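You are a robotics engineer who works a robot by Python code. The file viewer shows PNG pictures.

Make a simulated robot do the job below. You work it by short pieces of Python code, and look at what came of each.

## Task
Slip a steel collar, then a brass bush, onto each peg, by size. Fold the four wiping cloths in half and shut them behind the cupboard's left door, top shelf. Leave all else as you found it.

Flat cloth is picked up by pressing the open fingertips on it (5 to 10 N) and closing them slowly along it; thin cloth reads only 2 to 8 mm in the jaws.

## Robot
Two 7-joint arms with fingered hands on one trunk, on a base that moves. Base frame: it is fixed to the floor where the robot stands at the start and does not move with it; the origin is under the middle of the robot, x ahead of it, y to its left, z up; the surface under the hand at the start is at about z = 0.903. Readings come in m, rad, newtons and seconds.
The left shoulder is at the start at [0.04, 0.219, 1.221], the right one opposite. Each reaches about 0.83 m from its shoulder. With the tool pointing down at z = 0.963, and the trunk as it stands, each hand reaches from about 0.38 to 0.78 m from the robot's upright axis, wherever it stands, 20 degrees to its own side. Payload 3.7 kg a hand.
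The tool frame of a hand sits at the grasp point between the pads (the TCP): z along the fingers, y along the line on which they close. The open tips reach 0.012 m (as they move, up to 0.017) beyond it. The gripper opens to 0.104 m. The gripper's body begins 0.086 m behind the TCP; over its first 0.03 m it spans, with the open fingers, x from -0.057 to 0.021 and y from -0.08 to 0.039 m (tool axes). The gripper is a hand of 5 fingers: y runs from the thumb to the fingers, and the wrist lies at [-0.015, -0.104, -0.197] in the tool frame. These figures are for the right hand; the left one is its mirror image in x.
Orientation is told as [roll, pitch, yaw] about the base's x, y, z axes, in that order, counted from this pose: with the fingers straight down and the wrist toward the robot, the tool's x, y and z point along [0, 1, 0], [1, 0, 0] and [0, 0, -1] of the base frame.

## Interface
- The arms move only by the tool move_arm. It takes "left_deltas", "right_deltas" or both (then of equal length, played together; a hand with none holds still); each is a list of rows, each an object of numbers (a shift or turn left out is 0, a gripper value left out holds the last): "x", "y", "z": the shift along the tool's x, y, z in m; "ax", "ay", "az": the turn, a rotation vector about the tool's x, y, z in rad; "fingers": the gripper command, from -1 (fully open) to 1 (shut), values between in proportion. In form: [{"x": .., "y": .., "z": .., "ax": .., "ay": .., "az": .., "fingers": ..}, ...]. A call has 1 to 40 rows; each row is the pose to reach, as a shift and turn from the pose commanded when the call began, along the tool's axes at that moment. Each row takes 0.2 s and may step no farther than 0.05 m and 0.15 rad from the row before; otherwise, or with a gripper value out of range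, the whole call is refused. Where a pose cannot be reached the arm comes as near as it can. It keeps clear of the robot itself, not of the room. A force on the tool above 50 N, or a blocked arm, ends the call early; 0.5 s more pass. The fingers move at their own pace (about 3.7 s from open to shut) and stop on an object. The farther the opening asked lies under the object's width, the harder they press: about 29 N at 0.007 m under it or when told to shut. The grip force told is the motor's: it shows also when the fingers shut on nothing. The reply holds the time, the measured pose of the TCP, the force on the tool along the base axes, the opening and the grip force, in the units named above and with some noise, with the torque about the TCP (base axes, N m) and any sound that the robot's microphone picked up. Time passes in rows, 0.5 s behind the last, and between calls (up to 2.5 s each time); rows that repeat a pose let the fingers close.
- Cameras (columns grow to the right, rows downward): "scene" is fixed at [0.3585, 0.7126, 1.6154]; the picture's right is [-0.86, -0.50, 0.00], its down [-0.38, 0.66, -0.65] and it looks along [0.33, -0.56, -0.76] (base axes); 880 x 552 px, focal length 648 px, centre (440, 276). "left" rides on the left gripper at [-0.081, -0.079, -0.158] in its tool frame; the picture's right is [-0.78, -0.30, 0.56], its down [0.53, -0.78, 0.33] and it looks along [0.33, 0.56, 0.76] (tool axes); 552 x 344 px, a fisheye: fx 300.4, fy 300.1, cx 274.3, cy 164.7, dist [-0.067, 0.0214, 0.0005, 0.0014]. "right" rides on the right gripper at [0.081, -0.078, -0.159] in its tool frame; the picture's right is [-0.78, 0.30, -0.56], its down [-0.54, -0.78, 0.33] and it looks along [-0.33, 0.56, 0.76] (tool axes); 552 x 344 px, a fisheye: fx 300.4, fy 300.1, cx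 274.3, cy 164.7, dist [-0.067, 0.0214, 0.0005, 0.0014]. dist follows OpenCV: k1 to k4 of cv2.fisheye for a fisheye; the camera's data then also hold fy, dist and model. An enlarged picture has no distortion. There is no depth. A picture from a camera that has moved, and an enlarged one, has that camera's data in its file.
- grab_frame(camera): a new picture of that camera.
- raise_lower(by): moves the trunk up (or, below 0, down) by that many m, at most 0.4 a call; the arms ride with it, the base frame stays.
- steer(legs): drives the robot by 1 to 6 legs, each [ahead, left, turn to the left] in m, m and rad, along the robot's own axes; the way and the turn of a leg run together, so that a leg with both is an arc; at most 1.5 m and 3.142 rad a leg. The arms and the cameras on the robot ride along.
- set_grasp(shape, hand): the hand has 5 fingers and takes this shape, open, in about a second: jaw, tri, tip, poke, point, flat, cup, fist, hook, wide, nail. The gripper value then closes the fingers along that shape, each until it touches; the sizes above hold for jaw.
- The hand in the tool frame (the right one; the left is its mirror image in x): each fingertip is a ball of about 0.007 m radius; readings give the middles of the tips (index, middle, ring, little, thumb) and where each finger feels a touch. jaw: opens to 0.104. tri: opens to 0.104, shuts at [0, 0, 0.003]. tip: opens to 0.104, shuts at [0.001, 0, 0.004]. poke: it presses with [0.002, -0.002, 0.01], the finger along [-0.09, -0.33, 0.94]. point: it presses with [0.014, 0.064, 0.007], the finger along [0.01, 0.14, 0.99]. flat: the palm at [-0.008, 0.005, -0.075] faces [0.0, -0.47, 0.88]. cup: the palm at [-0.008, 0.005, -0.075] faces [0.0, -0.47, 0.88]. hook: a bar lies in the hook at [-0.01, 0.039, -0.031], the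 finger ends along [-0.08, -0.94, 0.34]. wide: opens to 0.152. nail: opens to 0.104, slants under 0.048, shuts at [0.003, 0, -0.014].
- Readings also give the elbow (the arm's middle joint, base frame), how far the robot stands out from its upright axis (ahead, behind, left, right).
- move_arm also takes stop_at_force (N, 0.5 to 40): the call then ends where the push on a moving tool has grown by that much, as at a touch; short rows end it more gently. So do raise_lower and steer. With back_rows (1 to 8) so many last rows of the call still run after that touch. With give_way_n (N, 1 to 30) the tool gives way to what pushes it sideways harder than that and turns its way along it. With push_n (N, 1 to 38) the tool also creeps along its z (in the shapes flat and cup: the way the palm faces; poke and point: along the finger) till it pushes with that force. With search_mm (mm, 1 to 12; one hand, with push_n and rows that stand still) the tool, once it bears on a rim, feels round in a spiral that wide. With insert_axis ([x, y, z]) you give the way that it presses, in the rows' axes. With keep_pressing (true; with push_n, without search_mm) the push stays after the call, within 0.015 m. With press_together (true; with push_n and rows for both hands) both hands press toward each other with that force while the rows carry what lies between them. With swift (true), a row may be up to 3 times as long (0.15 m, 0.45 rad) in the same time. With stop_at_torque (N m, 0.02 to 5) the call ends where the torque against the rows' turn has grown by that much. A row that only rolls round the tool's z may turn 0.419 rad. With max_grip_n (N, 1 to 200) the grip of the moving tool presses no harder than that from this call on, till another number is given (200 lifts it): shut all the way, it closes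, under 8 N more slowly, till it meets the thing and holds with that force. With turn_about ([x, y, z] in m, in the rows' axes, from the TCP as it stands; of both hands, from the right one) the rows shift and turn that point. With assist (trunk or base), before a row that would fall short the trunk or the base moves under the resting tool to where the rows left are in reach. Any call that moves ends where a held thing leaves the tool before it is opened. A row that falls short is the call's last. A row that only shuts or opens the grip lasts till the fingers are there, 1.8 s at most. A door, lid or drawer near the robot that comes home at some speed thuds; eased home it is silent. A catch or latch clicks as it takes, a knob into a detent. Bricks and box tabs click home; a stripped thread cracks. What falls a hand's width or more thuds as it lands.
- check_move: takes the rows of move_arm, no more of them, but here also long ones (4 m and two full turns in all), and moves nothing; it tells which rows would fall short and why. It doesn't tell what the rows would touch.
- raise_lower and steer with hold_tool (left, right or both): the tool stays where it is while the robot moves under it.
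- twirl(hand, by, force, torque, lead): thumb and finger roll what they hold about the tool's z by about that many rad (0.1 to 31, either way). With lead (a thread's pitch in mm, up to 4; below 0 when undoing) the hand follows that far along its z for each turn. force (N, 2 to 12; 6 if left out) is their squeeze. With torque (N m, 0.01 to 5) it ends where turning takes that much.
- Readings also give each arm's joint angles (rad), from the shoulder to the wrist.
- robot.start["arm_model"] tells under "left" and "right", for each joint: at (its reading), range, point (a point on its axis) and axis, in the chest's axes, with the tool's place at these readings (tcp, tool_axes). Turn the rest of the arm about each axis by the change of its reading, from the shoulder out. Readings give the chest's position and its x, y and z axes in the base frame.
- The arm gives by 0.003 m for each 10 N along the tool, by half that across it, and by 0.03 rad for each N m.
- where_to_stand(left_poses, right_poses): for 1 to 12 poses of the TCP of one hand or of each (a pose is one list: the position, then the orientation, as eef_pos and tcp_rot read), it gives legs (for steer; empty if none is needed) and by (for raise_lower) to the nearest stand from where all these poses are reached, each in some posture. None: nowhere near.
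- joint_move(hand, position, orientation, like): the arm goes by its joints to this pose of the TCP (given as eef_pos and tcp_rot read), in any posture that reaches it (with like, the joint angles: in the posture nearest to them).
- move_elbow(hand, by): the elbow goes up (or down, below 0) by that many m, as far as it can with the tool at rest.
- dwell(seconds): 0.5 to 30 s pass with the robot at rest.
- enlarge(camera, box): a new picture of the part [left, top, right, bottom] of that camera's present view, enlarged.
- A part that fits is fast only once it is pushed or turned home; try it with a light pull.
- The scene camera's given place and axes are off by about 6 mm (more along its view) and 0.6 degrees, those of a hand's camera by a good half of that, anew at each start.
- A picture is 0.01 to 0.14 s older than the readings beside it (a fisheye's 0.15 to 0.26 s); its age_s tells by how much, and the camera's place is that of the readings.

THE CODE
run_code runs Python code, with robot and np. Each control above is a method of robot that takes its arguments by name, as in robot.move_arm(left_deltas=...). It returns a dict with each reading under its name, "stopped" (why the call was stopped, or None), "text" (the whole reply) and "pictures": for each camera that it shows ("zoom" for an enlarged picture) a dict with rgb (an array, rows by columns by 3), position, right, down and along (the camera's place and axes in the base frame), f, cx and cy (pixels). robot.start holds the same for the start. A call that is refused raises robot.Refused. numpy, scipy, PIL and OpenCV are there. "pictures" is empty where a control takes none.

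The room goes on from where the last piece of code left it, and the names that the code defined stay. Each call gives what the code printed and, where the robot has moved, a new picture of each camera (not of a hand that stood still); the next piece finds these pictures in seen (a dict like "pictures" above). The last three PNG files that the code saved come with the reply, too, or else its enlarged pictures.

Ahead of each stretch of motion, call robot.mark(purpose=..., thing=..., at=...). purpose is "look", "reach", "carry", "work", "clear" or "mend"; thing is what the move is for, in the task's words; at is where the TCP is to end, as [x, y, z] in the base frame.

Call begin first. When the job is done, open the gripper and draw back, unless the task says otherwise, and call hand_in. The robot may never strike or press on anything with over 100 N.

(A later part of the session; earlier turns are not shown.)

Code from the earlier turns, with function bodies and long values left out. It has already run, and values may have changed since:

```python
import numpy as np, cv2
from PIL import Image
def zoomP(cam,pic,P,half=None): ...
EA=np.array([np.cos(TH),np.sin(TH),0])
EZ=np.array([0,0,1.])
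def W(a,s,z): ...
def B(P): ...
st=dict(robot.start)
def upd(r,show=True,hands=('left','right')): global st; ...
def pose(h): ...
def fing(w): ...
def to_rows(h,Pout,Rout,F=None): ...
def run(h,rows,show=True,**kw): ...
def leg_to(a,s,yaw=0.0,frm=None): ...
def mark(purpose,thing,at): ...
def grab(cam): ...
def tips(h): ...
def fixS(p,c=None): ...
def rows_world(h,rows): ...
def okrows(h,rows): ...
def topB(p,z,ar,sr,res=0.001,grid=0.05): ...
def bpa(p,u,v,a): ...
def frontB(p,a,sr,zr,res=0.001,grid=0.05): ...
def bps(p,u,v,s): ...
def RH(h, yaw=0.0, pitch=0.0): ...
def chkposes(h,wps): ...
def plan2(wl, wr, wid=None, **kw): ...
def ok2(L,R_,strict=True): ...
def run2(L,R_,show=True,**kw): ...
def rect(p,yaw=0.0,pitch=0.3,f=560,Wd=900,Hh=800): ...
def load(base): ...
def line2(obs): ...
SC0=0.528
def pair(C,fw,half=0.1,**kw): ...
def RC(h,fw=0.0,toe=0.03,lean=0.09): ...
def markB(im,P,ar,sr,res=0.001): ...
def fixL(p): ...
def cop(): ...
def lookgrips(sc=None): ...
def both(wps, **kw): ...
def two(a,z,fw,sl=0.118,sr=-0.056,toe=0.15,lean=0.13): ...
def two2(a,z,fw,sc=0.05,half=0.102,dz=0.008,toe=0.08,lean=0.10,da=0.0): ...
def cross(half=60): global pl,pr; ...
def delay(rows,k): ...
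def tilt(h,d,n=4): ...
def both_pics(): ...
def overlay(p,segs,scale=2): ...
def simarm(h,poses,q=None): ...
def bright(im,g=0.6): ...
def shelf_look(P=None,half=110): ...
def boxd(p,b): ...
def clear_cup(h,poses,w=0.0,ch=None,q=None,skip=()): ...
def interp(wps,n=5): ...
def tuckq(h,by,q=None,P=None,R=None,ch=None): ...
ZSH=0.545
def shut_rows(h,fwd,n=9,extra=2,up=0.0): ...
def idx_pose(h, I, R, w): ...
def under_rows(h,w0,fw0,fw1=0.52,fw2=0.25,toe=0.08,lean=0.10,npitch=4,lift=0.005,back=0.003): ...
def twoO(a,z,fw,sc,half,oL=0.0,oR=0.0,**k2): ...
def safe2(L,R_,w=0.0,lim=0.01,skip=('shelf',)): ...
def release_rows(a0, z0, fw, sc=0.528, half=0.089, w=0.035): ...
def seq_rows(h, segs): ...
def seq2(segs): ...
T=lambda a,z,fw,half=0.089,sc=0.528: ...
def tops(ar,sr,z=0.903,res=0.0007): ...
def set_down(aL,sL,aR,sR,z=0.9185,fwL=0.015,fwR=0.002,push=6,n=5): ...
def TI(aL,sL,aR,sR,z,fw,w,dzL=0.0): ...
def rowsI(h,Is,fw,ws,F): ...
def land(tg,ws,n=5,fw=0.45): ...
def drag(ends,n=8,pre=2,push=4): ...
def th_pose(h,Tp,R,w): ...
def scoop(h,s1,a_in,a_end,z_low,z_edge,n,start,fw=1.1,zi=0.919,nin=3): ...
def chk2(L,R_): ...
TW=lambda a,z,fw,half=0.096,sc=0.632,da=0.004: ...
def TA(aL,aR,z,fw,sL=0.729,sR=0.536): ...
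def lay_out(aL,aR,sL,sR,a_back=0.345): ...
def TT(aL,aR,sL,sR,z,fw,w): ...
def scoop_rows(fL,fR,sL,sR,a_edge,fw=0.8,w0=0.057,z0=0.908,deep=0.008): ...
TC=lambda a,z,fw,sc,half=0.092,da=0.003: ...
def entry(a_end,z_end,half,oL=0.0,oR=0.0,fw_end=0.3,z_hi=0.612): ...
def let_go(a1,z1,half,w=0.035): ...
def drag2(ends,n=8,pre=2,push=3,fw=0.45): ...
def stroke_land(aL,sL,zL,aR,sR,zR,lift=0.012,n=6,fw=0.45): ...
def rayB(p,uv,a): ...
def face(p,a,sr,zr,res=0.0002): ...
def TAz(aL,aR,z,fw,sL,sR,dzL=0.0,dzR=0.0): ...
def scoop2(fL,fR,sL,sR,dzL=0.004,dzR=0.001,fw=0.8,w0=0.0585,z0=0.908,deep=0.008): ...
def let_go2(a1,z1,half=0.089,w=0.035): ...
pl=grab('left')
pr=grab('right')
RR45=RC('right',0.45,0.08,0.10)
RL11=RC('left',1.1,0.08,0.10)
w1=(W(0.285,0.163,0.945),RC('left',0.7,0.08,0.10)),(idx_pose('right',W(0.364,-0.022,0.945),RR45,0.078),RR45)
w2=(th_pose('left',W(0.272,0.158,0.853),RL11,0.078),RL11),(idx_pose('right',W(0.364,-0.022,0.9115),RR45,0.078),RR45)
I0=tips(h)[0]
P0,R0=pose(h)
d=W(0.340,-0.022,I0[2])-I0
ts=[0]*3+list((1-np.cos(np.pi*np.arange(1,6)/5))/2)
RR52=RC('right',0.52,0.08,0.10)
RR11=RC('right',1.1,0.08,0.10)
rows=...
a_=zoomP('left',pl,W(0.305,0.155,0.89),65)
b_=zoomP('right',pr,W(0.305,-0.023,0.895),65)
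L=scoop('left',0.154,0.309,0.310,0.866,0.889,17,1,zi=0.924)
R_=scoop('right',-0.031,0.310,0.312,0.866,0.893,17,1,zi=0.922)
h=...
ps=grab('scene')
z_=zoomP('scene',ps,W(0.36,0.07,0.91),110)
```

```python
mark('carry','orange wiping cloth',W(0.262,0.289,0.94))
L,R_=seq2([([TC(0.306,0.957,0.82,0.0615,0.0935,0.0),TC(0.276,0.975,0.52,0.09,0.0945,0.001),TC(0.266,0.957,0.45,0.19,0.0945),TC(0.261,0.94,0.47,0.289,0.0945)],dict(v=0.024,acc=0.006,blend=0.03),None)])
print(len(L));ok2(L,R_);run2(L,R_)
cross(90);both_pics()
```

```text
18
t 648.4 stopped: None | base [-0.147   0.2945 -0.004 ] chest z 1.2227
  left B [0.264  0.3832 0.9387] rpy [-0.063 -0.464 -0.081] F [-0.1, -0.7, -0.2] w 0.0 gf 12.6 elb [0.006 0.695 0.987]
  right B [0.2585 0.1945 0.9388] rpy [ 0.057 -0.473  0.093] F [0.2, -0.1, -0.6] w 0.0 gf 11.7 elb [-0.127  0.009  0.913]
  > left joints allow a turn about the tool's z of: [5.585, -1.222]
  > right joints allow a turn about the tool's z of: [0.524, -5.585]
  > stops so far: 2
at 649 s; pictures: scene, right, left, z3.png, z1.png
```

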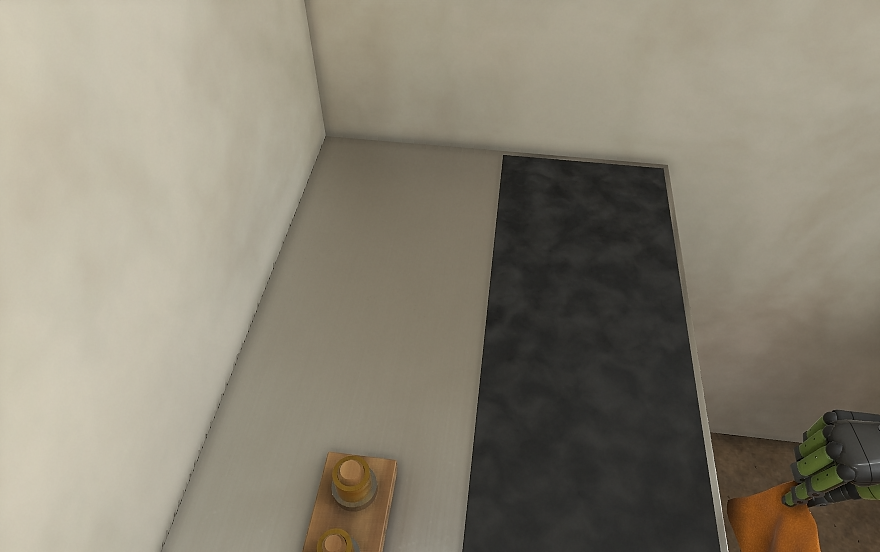

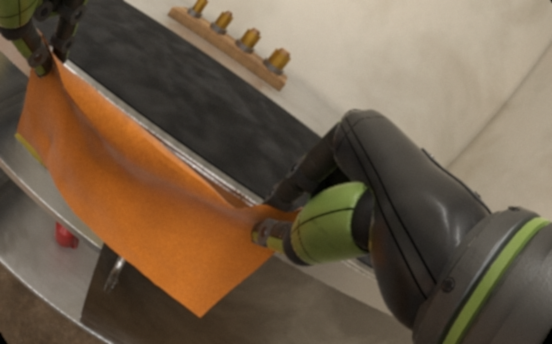

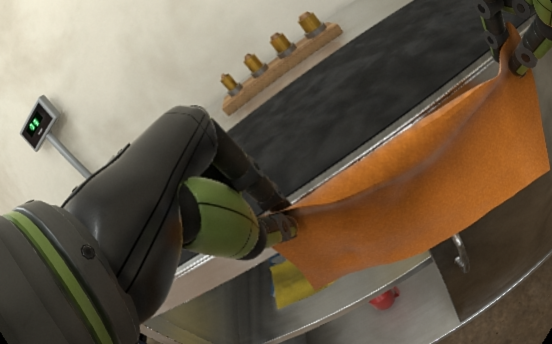

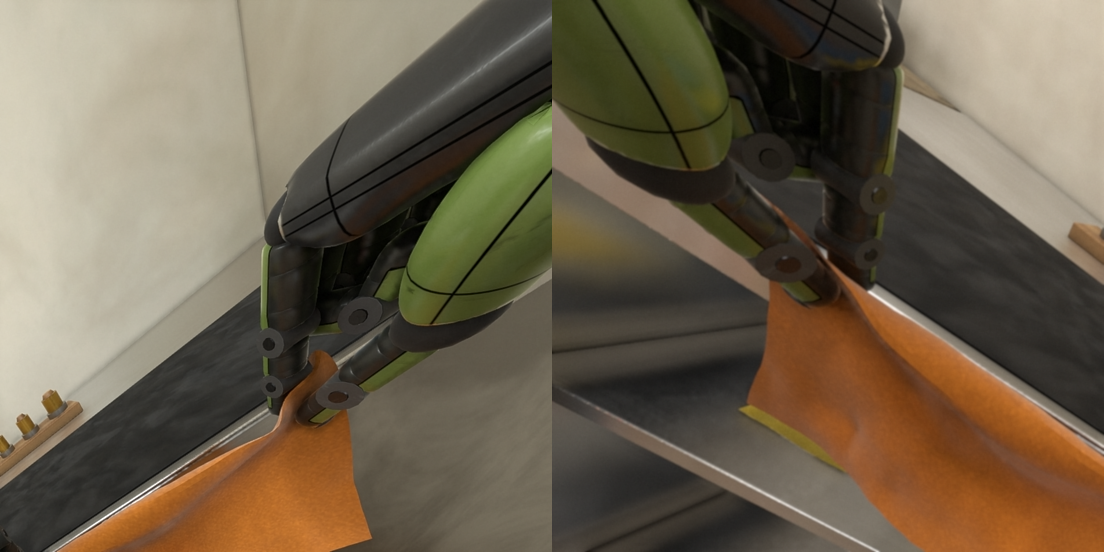

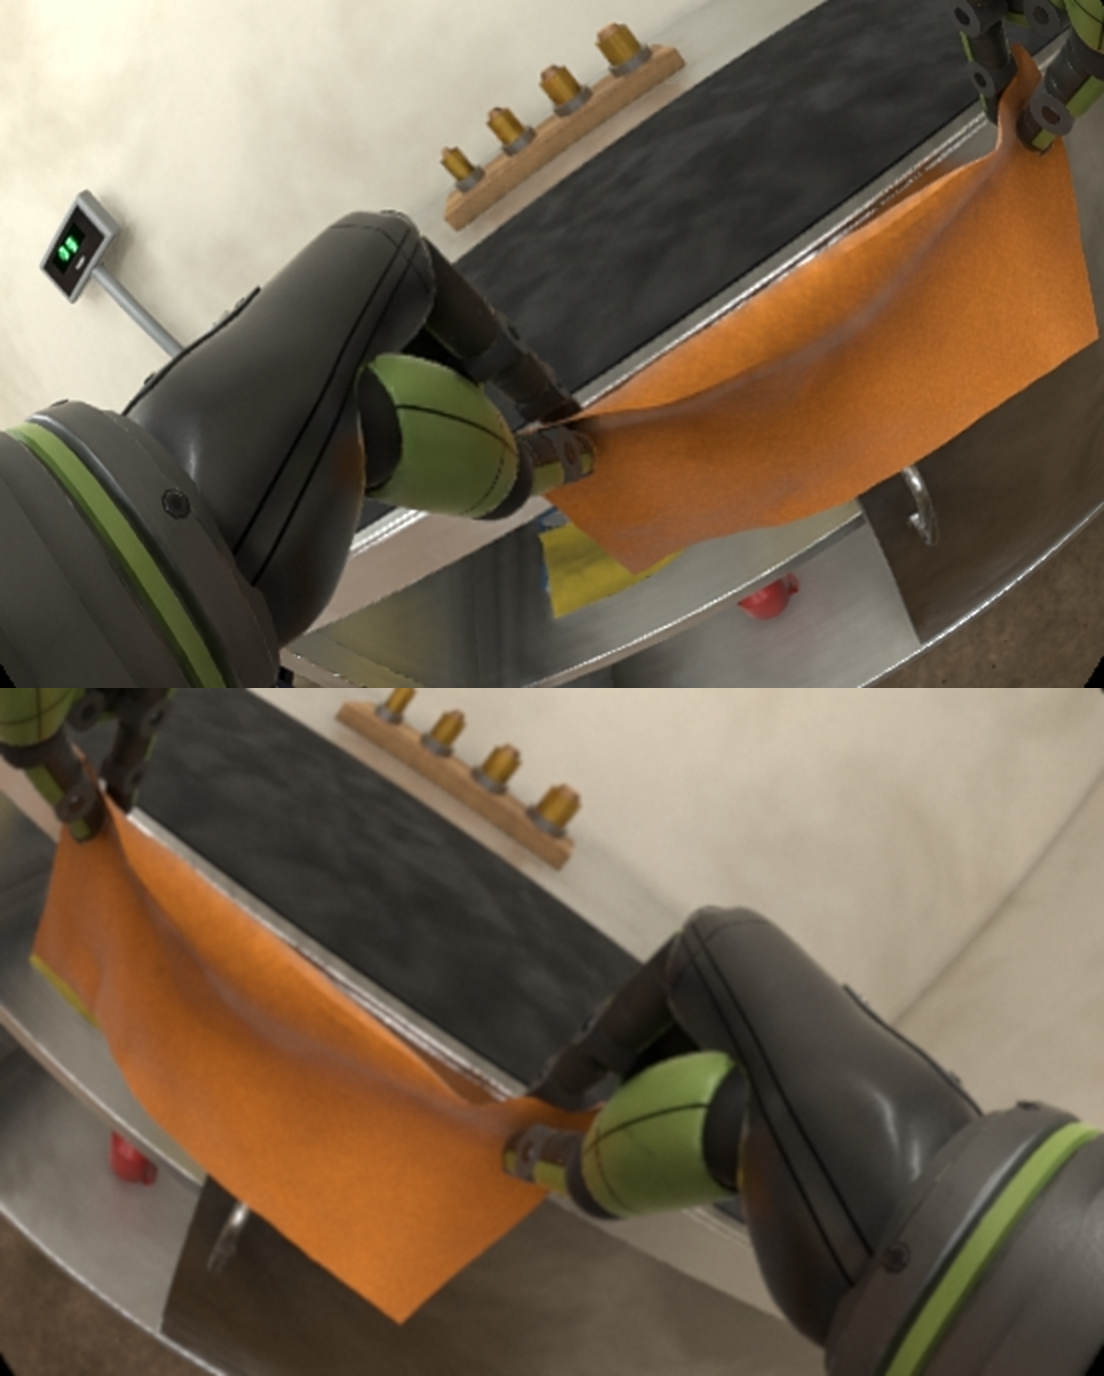

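```python
mark('carry','orange wiping cloth',W(0.256,0.528,0.94))
upd(robot.steer(legs=[leg_to(-0.152,0.532,0.002)]))
Pm=(B(pose('left')[0])+B(pose('right')[0]))/2;print(Pm)
assert Pm[0]<0.27 and abs(Pm[1]-0.528)<0.03
mark('carry','orange wiping cloth',W(0.256,0.528,0.60))
upd(robot.raise_lower(by=-0.34))
cross(90);both_pics()
wp=entry(0.562,0.585,0.096)
L,R_=seq2([(wp,dict(v=0.022,acc=0.006,blend=0.025),None)])
for h,rows,bys in (('left',L,(0,-0.04,-0.06,-0.07,-0.075,-0.08)),('right',R_,(0,-0.005))):
    for by in bys:
        q,el=tuckq(h,by) if by else (np.array(st[h+'_joint angles']),B(st[h+'_elbow']))
        e,q2,b=clear_cup(h,rows_world(h,rows),0.0,q=q,skip=('shelf',))
        print(h,by,el.round(3),e,{k:(float(v[0]),v[1]) for k,v in b.items()})
```

```text
t 651.8 stopped: None | base [-0.1523  0.5273  0.004 ] chest z 1.2225
  left B [0.2578 0.6215 0.9388] rpy [-0.063 -0.464 -0.074] F [-0.1, -0.8, 0.0] w 0.0 gf 12.7 elb [-0.003  0.931  0.987]
  right B [0.254  0.4325 0.9393] rpy [ 0.056 -0.473  0.102] F [0.2, 0.0, -0.8] w 0.0 gf 12.1 elb [-0.13   0.243  0.913]
  > stops so far: 2
[0.2559 0.527  0.939 ]
t 656.5 stopped: None | base [-0.1523  0.5273  0.004 ] chest z 0.8827
  left B [0.2573 0.6208 0.6005] rpy [-0.063 -0.466 -0.074] F [0.0, -0.6, -0.1] w 0.0 gf 11.5 elb [-0.003  0.931  0.647]
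  right B [0.2526 0.432  0.6002] rpy [ 0.058 -0.475  0.101] F [0.1, 0.1, -0.5] w 0.0 gf 12.3 elb [-0.13   0.244  0.573]
  > stops so far: 2
left 0 [-0.003  0.931  0.647] 0.0002 {'top': (0.04, 'hand9'), 'rail': (0.015, 'hand9'), 'ljamb': (-0.001, 'fore'), 'wood': (-0.003, 'fore')}
left -0.04 [-0.053  0.895  0.609] 0.0001 {'top': (0.04, 'hand9'), 'rail': (0.015, 'hand9'), 'ljamb': (0.006, 'fore'), 'wood': (0.012, 'fore')}
left -0.06 [-0.084  0.862  0.589] 0.0001 {'top': (0.04, 'hand9'), 'rail': (0.015, 'hand9'), 'ljamb': (0.011, 'fore'), 'wood': (0.022, 'fore')}
left -0.07 [-0.102  0.839  0.58 ] 0.0001 {'top': (0.04, 'hand9'), 'rail': (0.015, 'hand9'), 'ljamb': (0.015, 'fore'), 'wood': (0.029, 'fore')}
left -0.075 [-0.114  0.821  0.574] 0.0001 {'top': (0.04, 'hand9'), 'rail': (0.015, 'hand9'), 'ljamb': (0.017, 'fore'), 'wood': (0.034, 'fore')}
left -0.08 [-0.129  0.794  0.569] 0.0001 {'top': (0.04, 'hand9'), 'rail': (0.015, 'hand9'), 'ljamb': (0.021, 'fore'), 'wood': (0.041, 'fore')}
right 0 [-0.13   0.244  0.573] 0.0001 {'top': (0.04, 'hand9'), 'rail': (0.015, 'hand9'), 'door': (0.018, 'fore'), 'handle': (0.041, 'fore')}
right -0.005 [-0.155  0.294  0.568] 0.0001 {'top': (0.04, 'hand9'), 'rail': (0.015, 'hand9'), 'door': (0.025, 'fore')}
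at 657 s; pictures: scene, right, left, z3.png, z1.png
```

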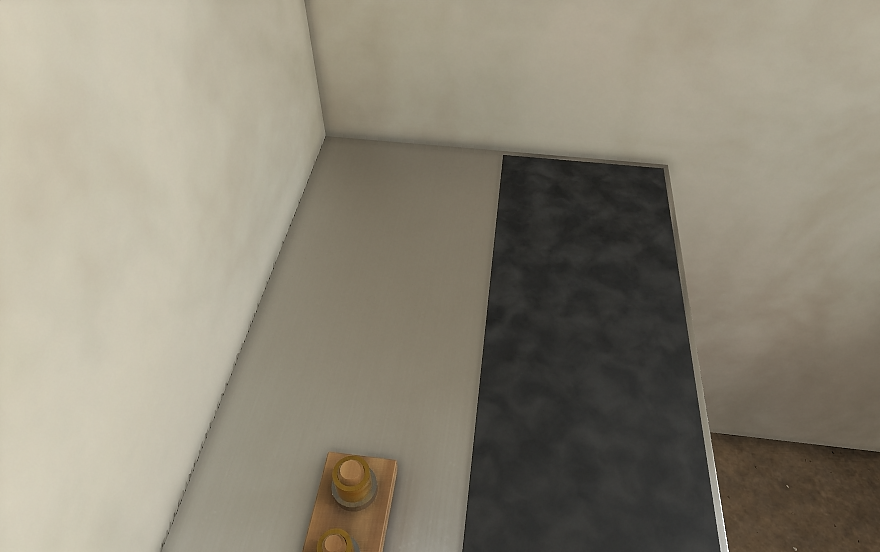

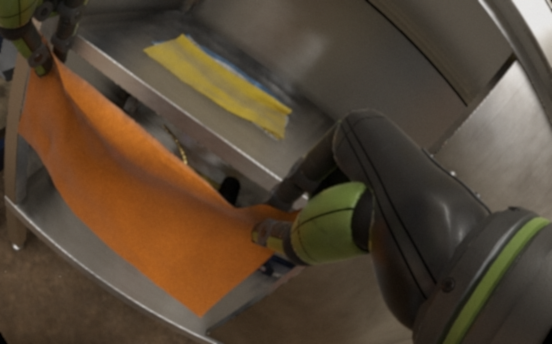

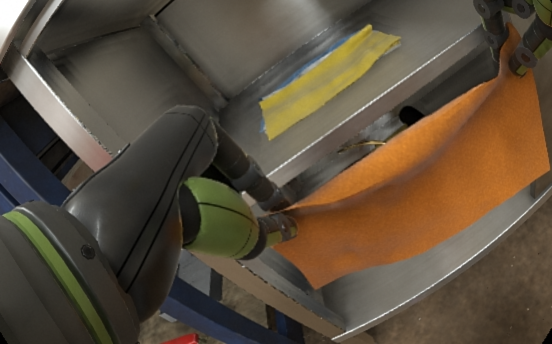

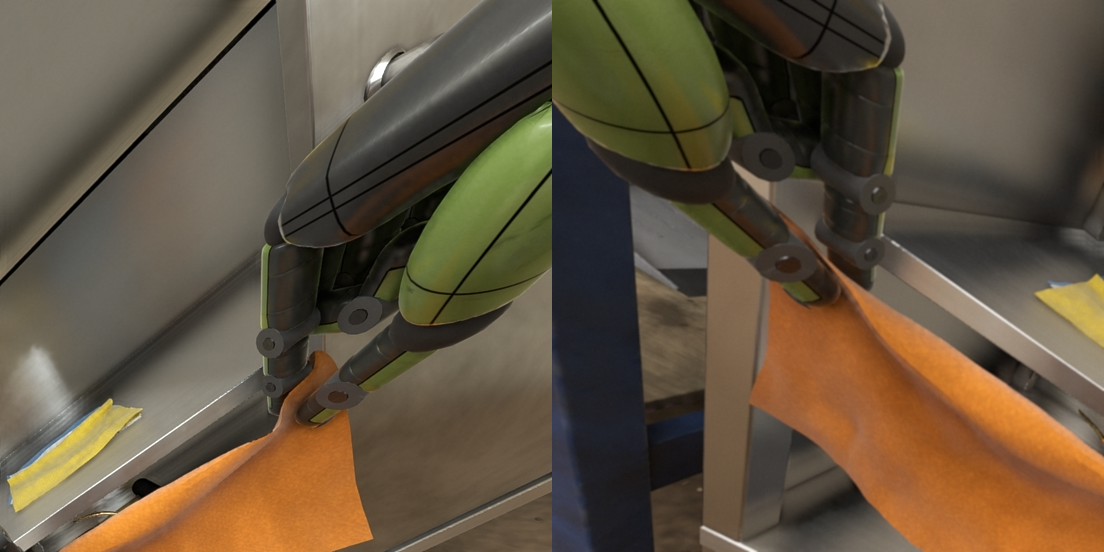

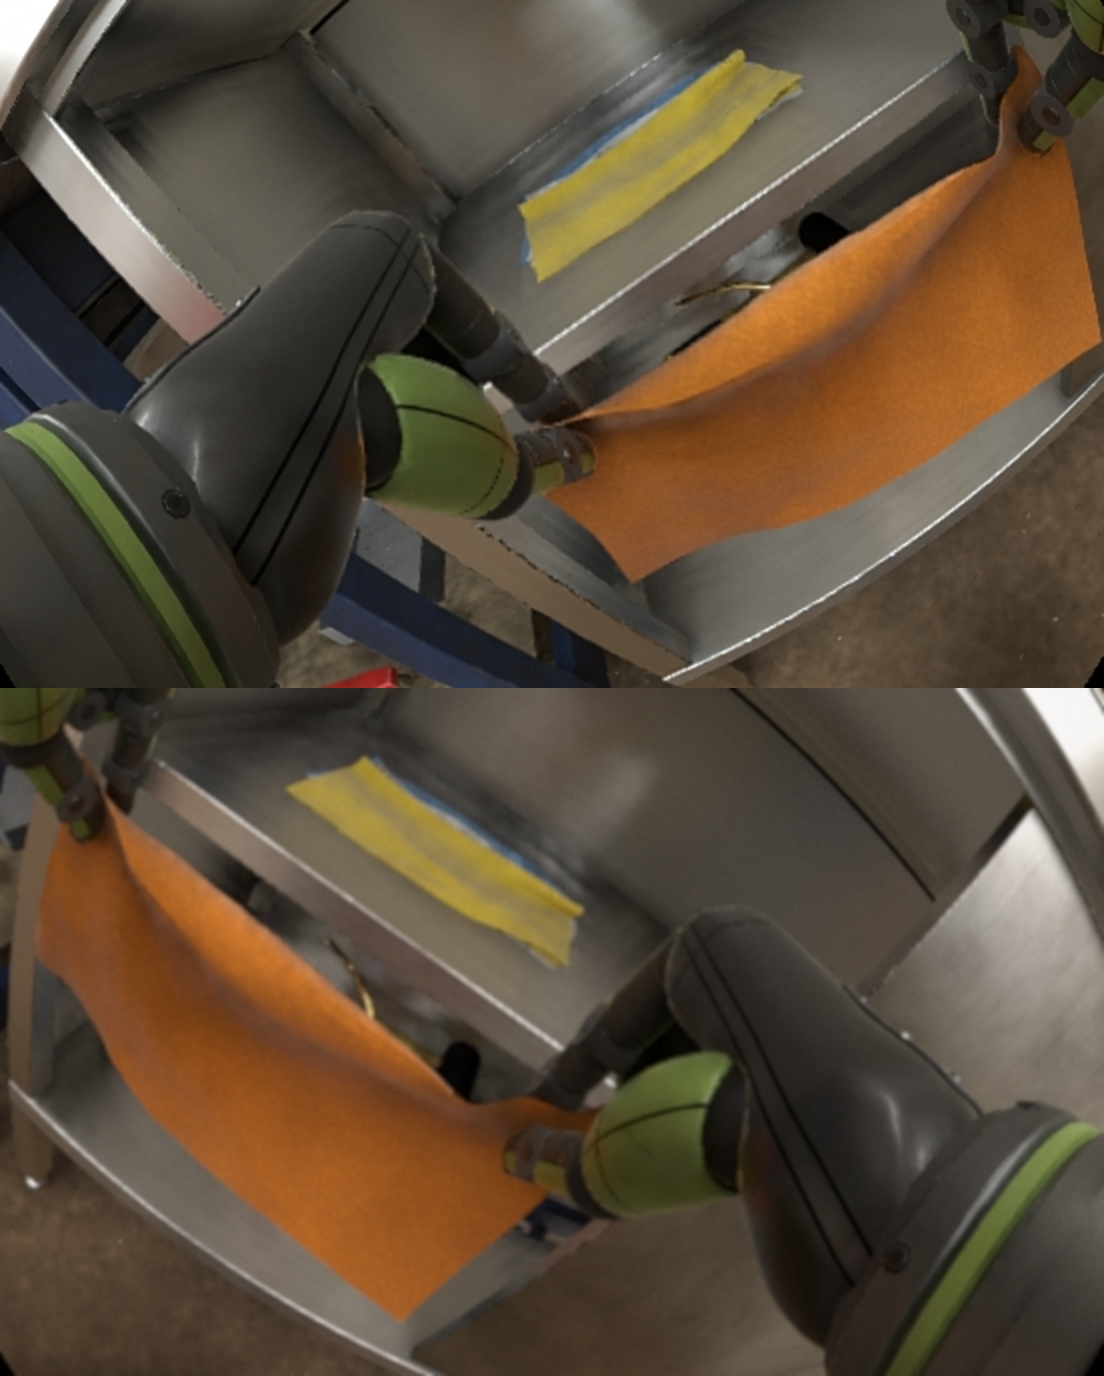

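```python
mark('carry','orange wiping cloth',W(0.564,0.528,0.586))
upd(robot.move_elbow(hand='left',by=-0.076),hands=('left',))
wp=entry(0.564,0.586,0.096,z_hi=0.614)
L,R_=seq2([(wp,dict(v=0.022,acc=0.006,blend=0.025),None)])
safe2(L,R_,lim=0.009);ok2(L,R_);run2(L,R_)
cross(90);both_pics()
Image.fromarray(np.hstack([topB(fixL(pl),ZSH+0.018,(0.40,0.72),(0.36,0.70),0.0006),topB(pr,ZSH+0.018,(0.40,0.72),(0.36,0.70),0.0006)])).save('z2.png')
```

```text
t 658.7 stopped: None | base [-0.1523  0.5273  0.004 ] chest z 0.8824
  left B [0.2572 0.6207 0.5998] rpy [-0.063 -0.468 -0.071] F [0.0, -0.7, -0.1] w 0.0 gf 11.9 elb [-0.11   0.826  0.574]
  > stops so far: 2
left 0.0001 {'top': 0.038, 'rail': 0.013, 'ljamb': 0.016, 'wood': 0.032}
right 0.0001 {'top': 0.039, 'rail': 0.014, 'door': 0.017, 'handle': 0.041}
t 663.6 stopped: None | base [-0.1523  0.5273  0.004 ] chest z 0.8826
  left B [0.5644 0.6233 0.5835] rpy [-0.072 -0.297 -0.081] F [-0.1, -0.7, 0.0] w 0.0 gf 12.5 elb [0.144 0.787 0.702]
  right B [0.5653 0.4324 0.5849] rpy [ 0.073 -0.295  0.089] F [0.2, 0.1, -0.4] w 0.0 gf 12.0 elb [0.143 0.278 0.696]
  > left joints allow a turn about the tool's z of: [1.047, -1.222]
  > right joints allow a turn about the tool's z of: [1.222, -1.047]
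  > stops so far: 2
at 664 s; pictures: scene, right, left, z3.png, z1.png, z2.png
```

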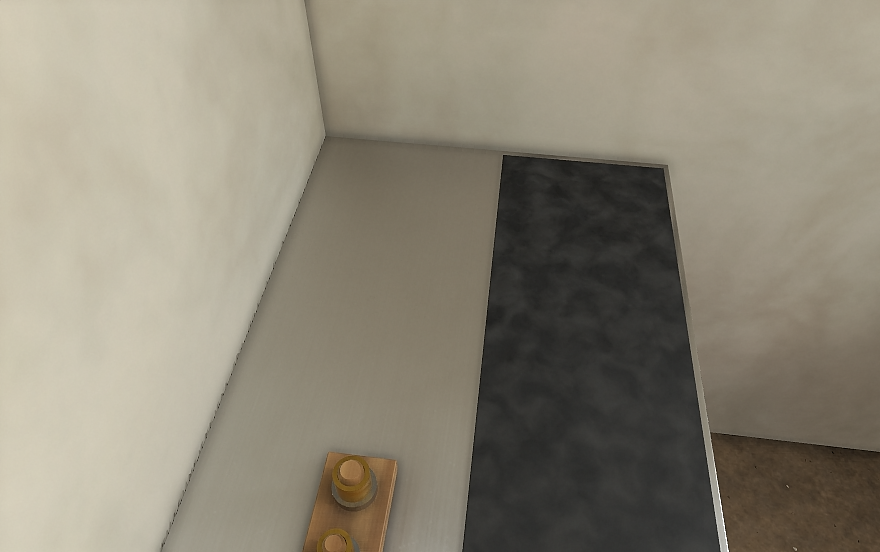

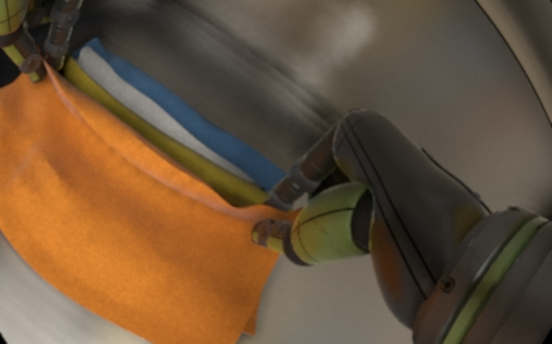

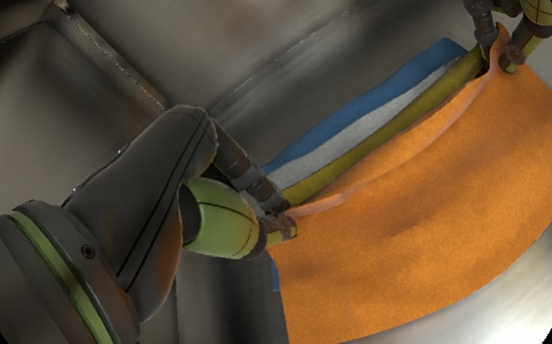

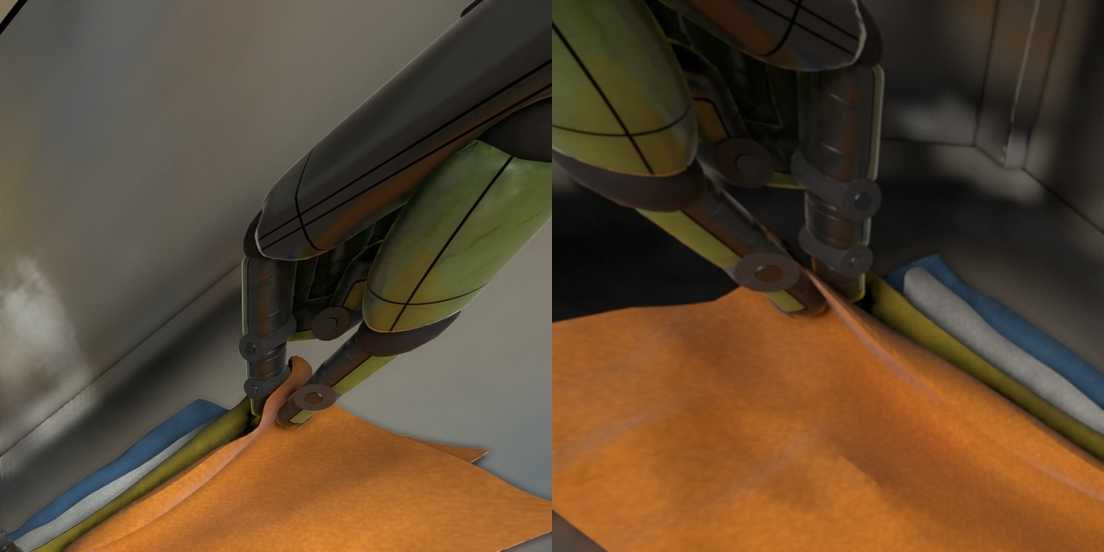

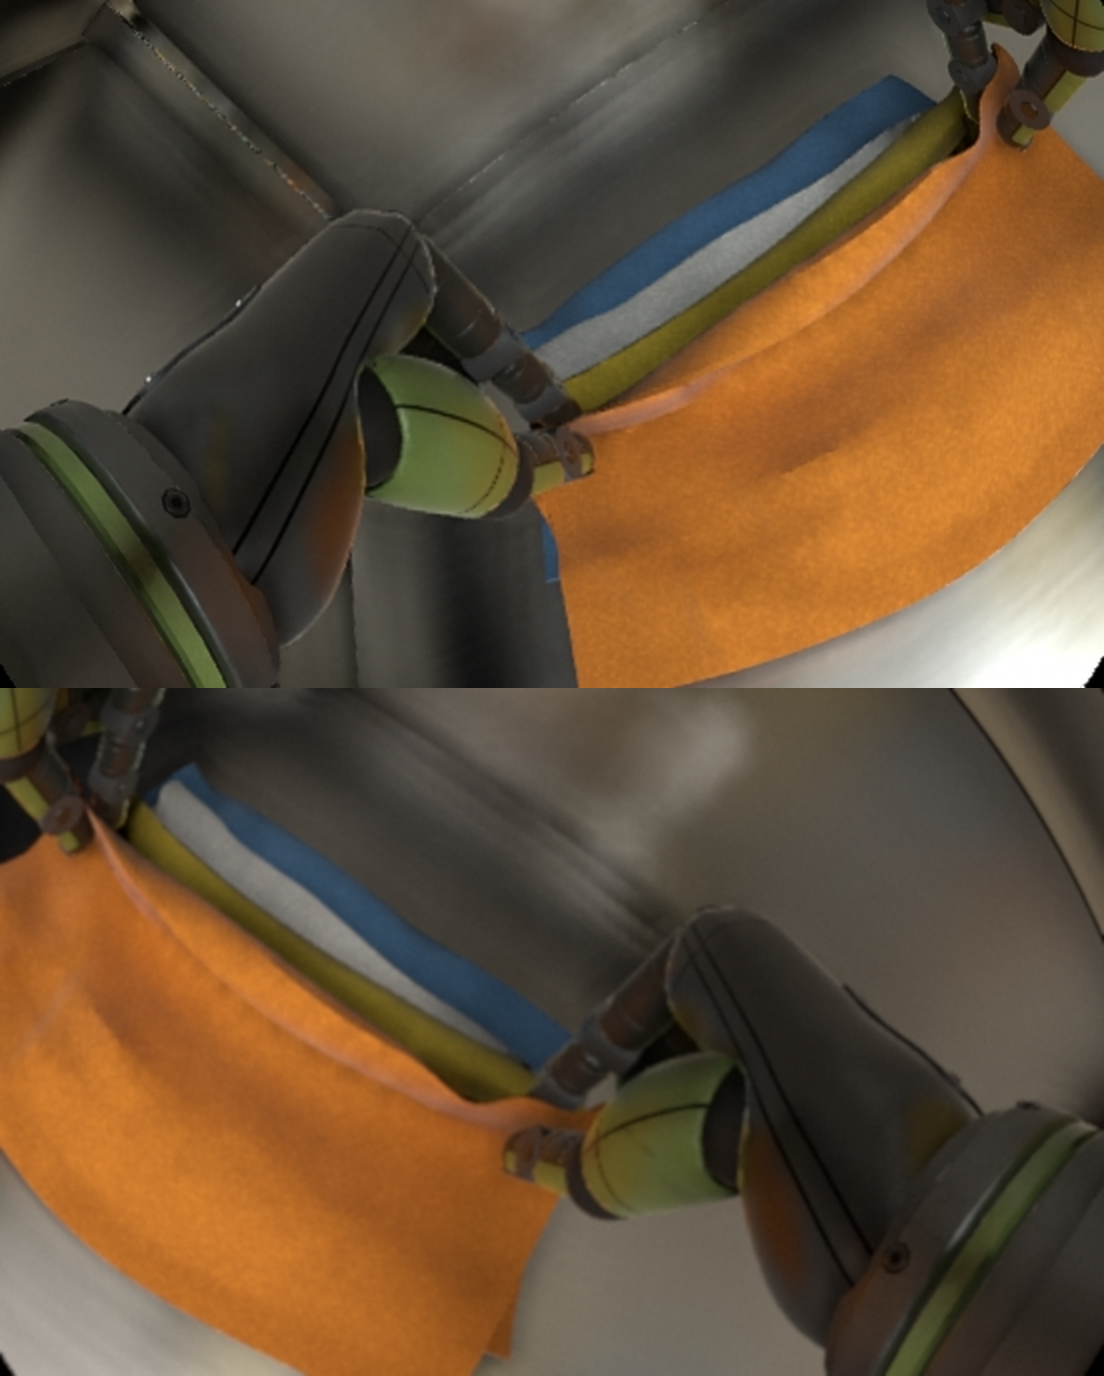

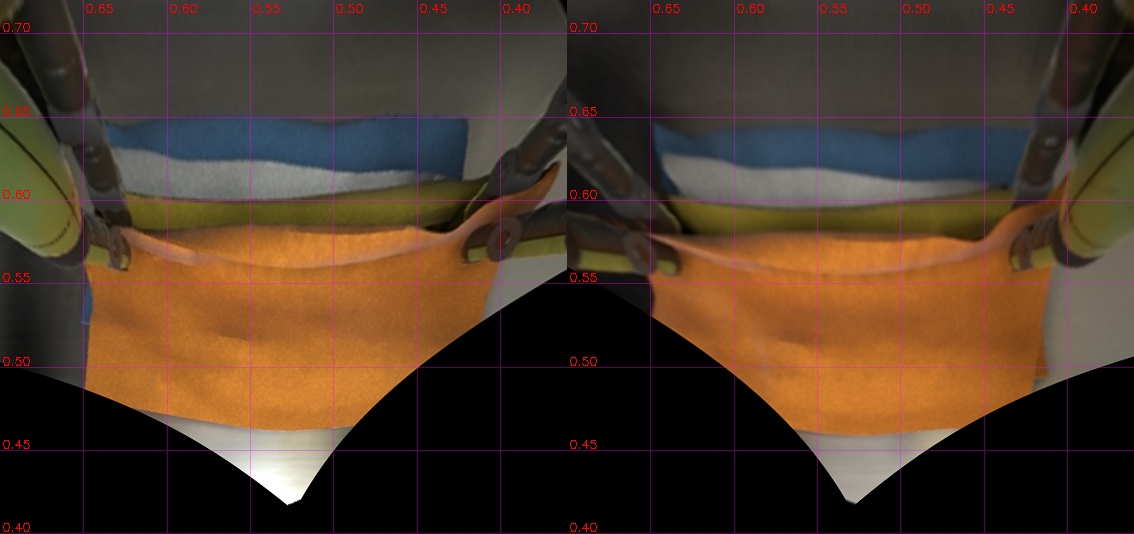

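```python
mark('clear','orange wiping cloth',W(0.43,0.528,0.655))
w=0.035
def T2(a,z,fw,half,dzR=0.0,daR=0.0):
    (pL,rL),(pR,rR)=T(a,z,fw,half);return (pL,rL),(pR+dzR*EZ+daR*EA,rR)
L,R_=seq2([([T2(0.608,0.592,0.42,0.089,dzR=-0.003,daR=0.004)],dict(n=7),w),([T(0.603,0.634,0.5,0.087),T(0.52,0.65,0.58,0.088),T(0.43,0.66,0.52,0.095)],dict(v=0.03,acc=0.008,blend=0.03),w)])
L=[dict(fingers=fing(w))]+L;R_=[dict(fingers=fing(w))]+R_
safe2(L,R_,w=0.035,lim=0.003);ok2(L,R_);run2(L,R_)
pl=grab('left');pr=grab('right');shelf_look(W(0.53,SC0,ZSH+0.01),half=125)
```

```text
left 0.0002 {'top': 0.043, 'rail': 0.022, 'ljamb': 0.007, 'wood': 0.014}
right 0.0002 {'top': 0.042, 'rail': 0.022, 'door': 0.009, 'handle': 0.032}
t 669.2 stopped: None | base [-0.1523  0.5273  0.004 ] chest z 0.8821
  left B [0.43   0.623  0.6607] rpy [-0.061 -0.515 -0.072] F [0.2, -0.3, -0.3] w 0.0363 gf 0.1 elb [0.063 0.842 0.635]
  right B [0.4305 0.4321 0.6602] rpy [ 0.051 -0.52   0.109] F [0.4, 0.0, -0.7] w 0.0347 gf 0.0 elb [0.057 0.218 0.63 ]
  > left joints allow a turn about the tool's z of: [4.014, -1.222]
  > right joints allow a turn about the tool's z of: [1.222, -4.014]
  > stops so far: 2
at 669 s; pictures: scene, right, left, z2.png, z3.png
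```

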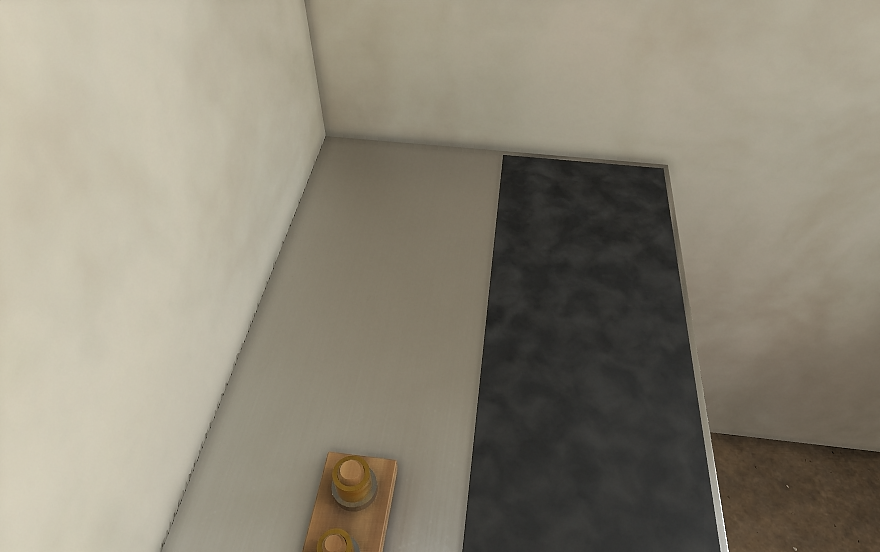

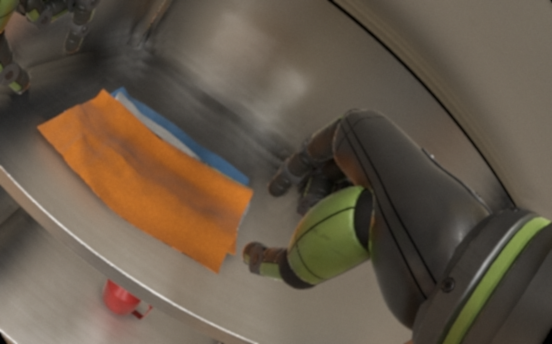

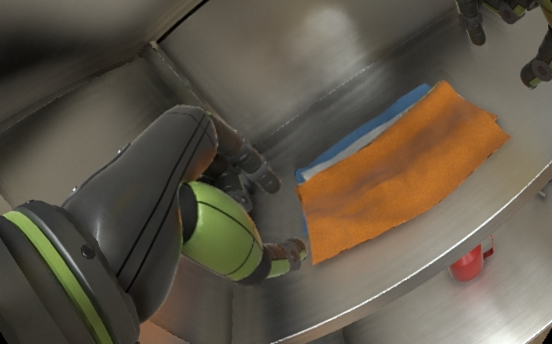

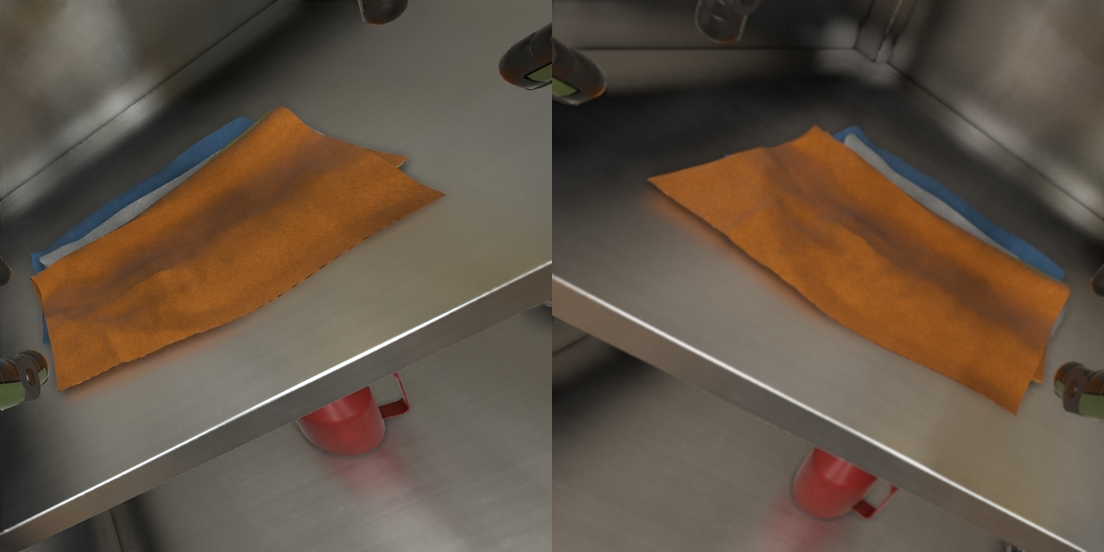

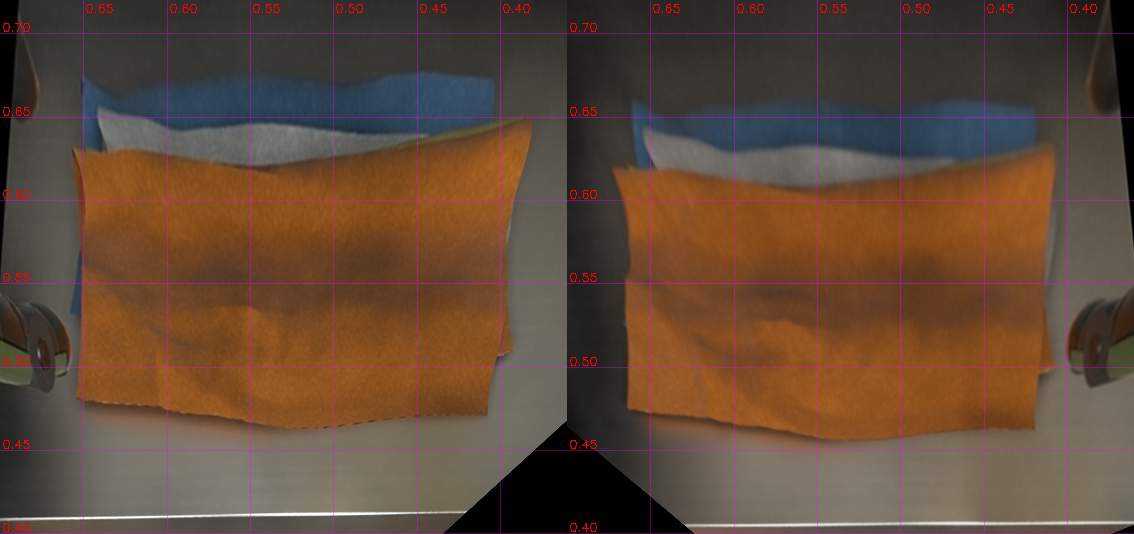

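```python
mark('mend','orange wiping cloth',W(0.583,0.462,0.588))
upd(robot.set_grasp(shape='poke',hand='right'),hands=('right',))
RP=RC('right',0.36,0.06,0.08);PT=np.array([0.002,-0.002,0.01])
pk=lambda a,s,z,R=RP: (W(a,s,z)-R@PT,R)
rows=seq_rows('right',[([pk(0.555,0.458,0.618,RC('right',0.43,0.06,0.08)),pk(0.582,0.462,0.596),pk(0.583,0.462,0.574)],dict(v=0.025,acc=0.007,blend=0.02),None)])
e,q,b=clear_cup('right',rows_world('right',rows),0.02,skip=('shelf',));print(e,b,len(rows));okrows('right',rows)
print(st['right_fingertips'] if 'right_fingertips' in st else [k for k in st if k.startswith('right')])
```

```text
t 670.8 stopped: None | base [-0.1523  0.5273  0.004 ] chest z 0.8821
  right B [0.4304 0.432  0.6601] rpy [ 0.051 -0.52   0.109] F [0.3, -0.2, -0.7] w 0.0 gf 0.2 elb [0.057 0.218 0.63 ]
  > stops so far: 2
0.0002 {'top': (np.float64(0.034), 'hand9', [0.497, 0.445, 0.643]), 'rail': (np.float64(0.012), 'hand9', [0.519, 0.449, 0.637]), 'door': (np.float64(0.035), 'fore', [0.576, 0.459, 0.608])} 12
[[0.0008, 0.0067, 0.005], [-0.0086, -0.0025, -0.0453], [-0.0255, -0.0065, -0.0491], [-0.0376, -0.0092, -0.0565], [0.0103, 0.0014, -0.039]]
at 671 s; pictures: scene, right
```

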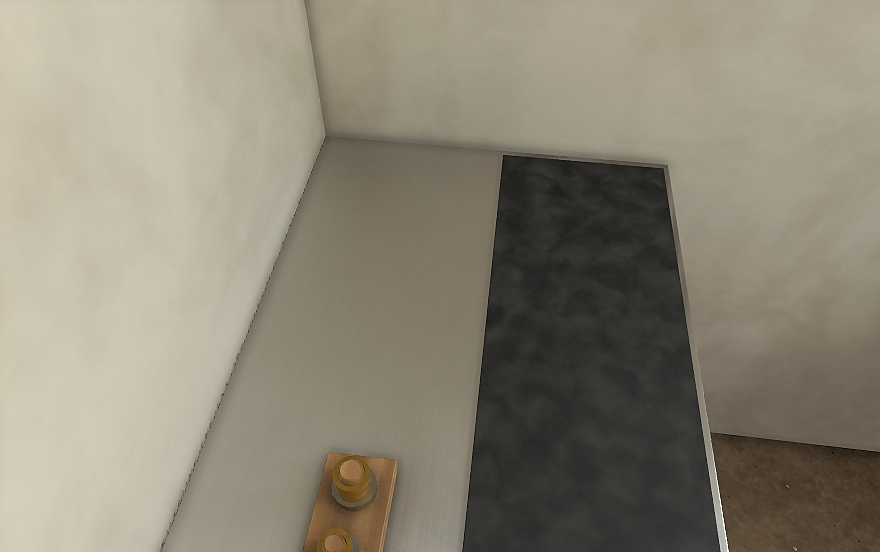

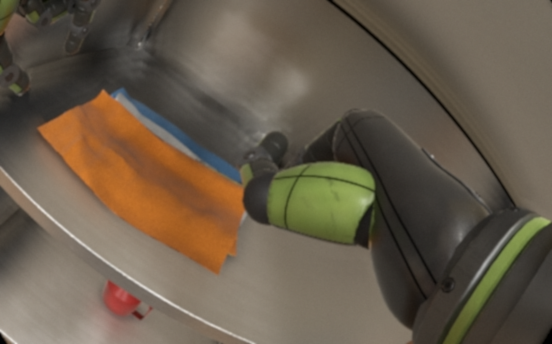

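```python
PT=np.array([0.0008,0.0067,0.005])
pk=lambda a,s,z,R=RP: (W(a,s,z)-R@PT,R)
mark('mend','orange wiping cloth',W(0.60,0.462,0.572))
rows=seq_rows('right',[([pk(0.53,0.452,0.618,RC('right',0.46,0.06,0.08)),pk(0.578,0.461,0.6),pk(0.58,0.462,0.574)],dict(v=0.025,acc=0.007,blend=0.02),None)])
e,q,b=clear_cup('right',rows_world('right',rows),0.02,skip=('shelf',));print(e,b,len(rows));okrows('right',rows)
assert all(v[0]>0.012 for v in b.values())
run('right',rows)
print(st['right_fingertips'][0],B(tips('right')[0]).round(4))
P0,R0=pose('right');d=0.028*EA
ts=[0]*5+list((1-np.cos(np.pi*np.arange(1,7)/6))/2)
rows=to_rows('right',[P0+d*t for t in ts],[R0]*len(ts));okrows('right',rows)
run('right',rows,push_n=4.5)
print(B(tips('right')[0]).round(4))
pl=grab('left');pr=grab('right');shelf_look(W(0.55,0.49,ZSH+0.01),half=110)
```

```text
0.0001 {'top': (np.float64(0.045), 'hand9', [0.478, 0.442, 0.639]), 'rail': (np.float64(0.026), 'hand9', [0.5, 0.446, 0.629]), 'door': (np.float64(0.037), 'fore', [0.565, 0.458, 0.603])} 11
t 673.5 stopped: None | base [-0.1523  0.5273  0.004 ] chest z 0.8824
  right B [0.5723 0.4614 0.5762] rpy [ 0.063 -0.358  0.074] F [0.2, 0.0, -0.4] w 0.0 gf 0.2 elb [0.145 0.291 0.697]
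  > right joints allow a turn about the tool's z of: [1.047, -1.047]
  > stops so far: 2
[0.0023, 0.0015, 0.0029] [0.5745 0.464  0.5742]
t 676.2 stopped: None | base [-0.1523  0.5273  0.004 ] chest z 0.8825
  right B [0.6009 0.4615 0.5587] rpy [ 0.065 -0.363  0.075] F [-0.7, -0.4, 3.9] w 0.0 gf 0.0 elb [0.161 0.316 0.721]
  > right joints allow a turn about the tool's z of: [0.698, -0.349]
  > stops so far: 2
[0.6006 0.4637 0.555 ]
at 676 s; pictures: scene, right, z2.png, z3.png
```

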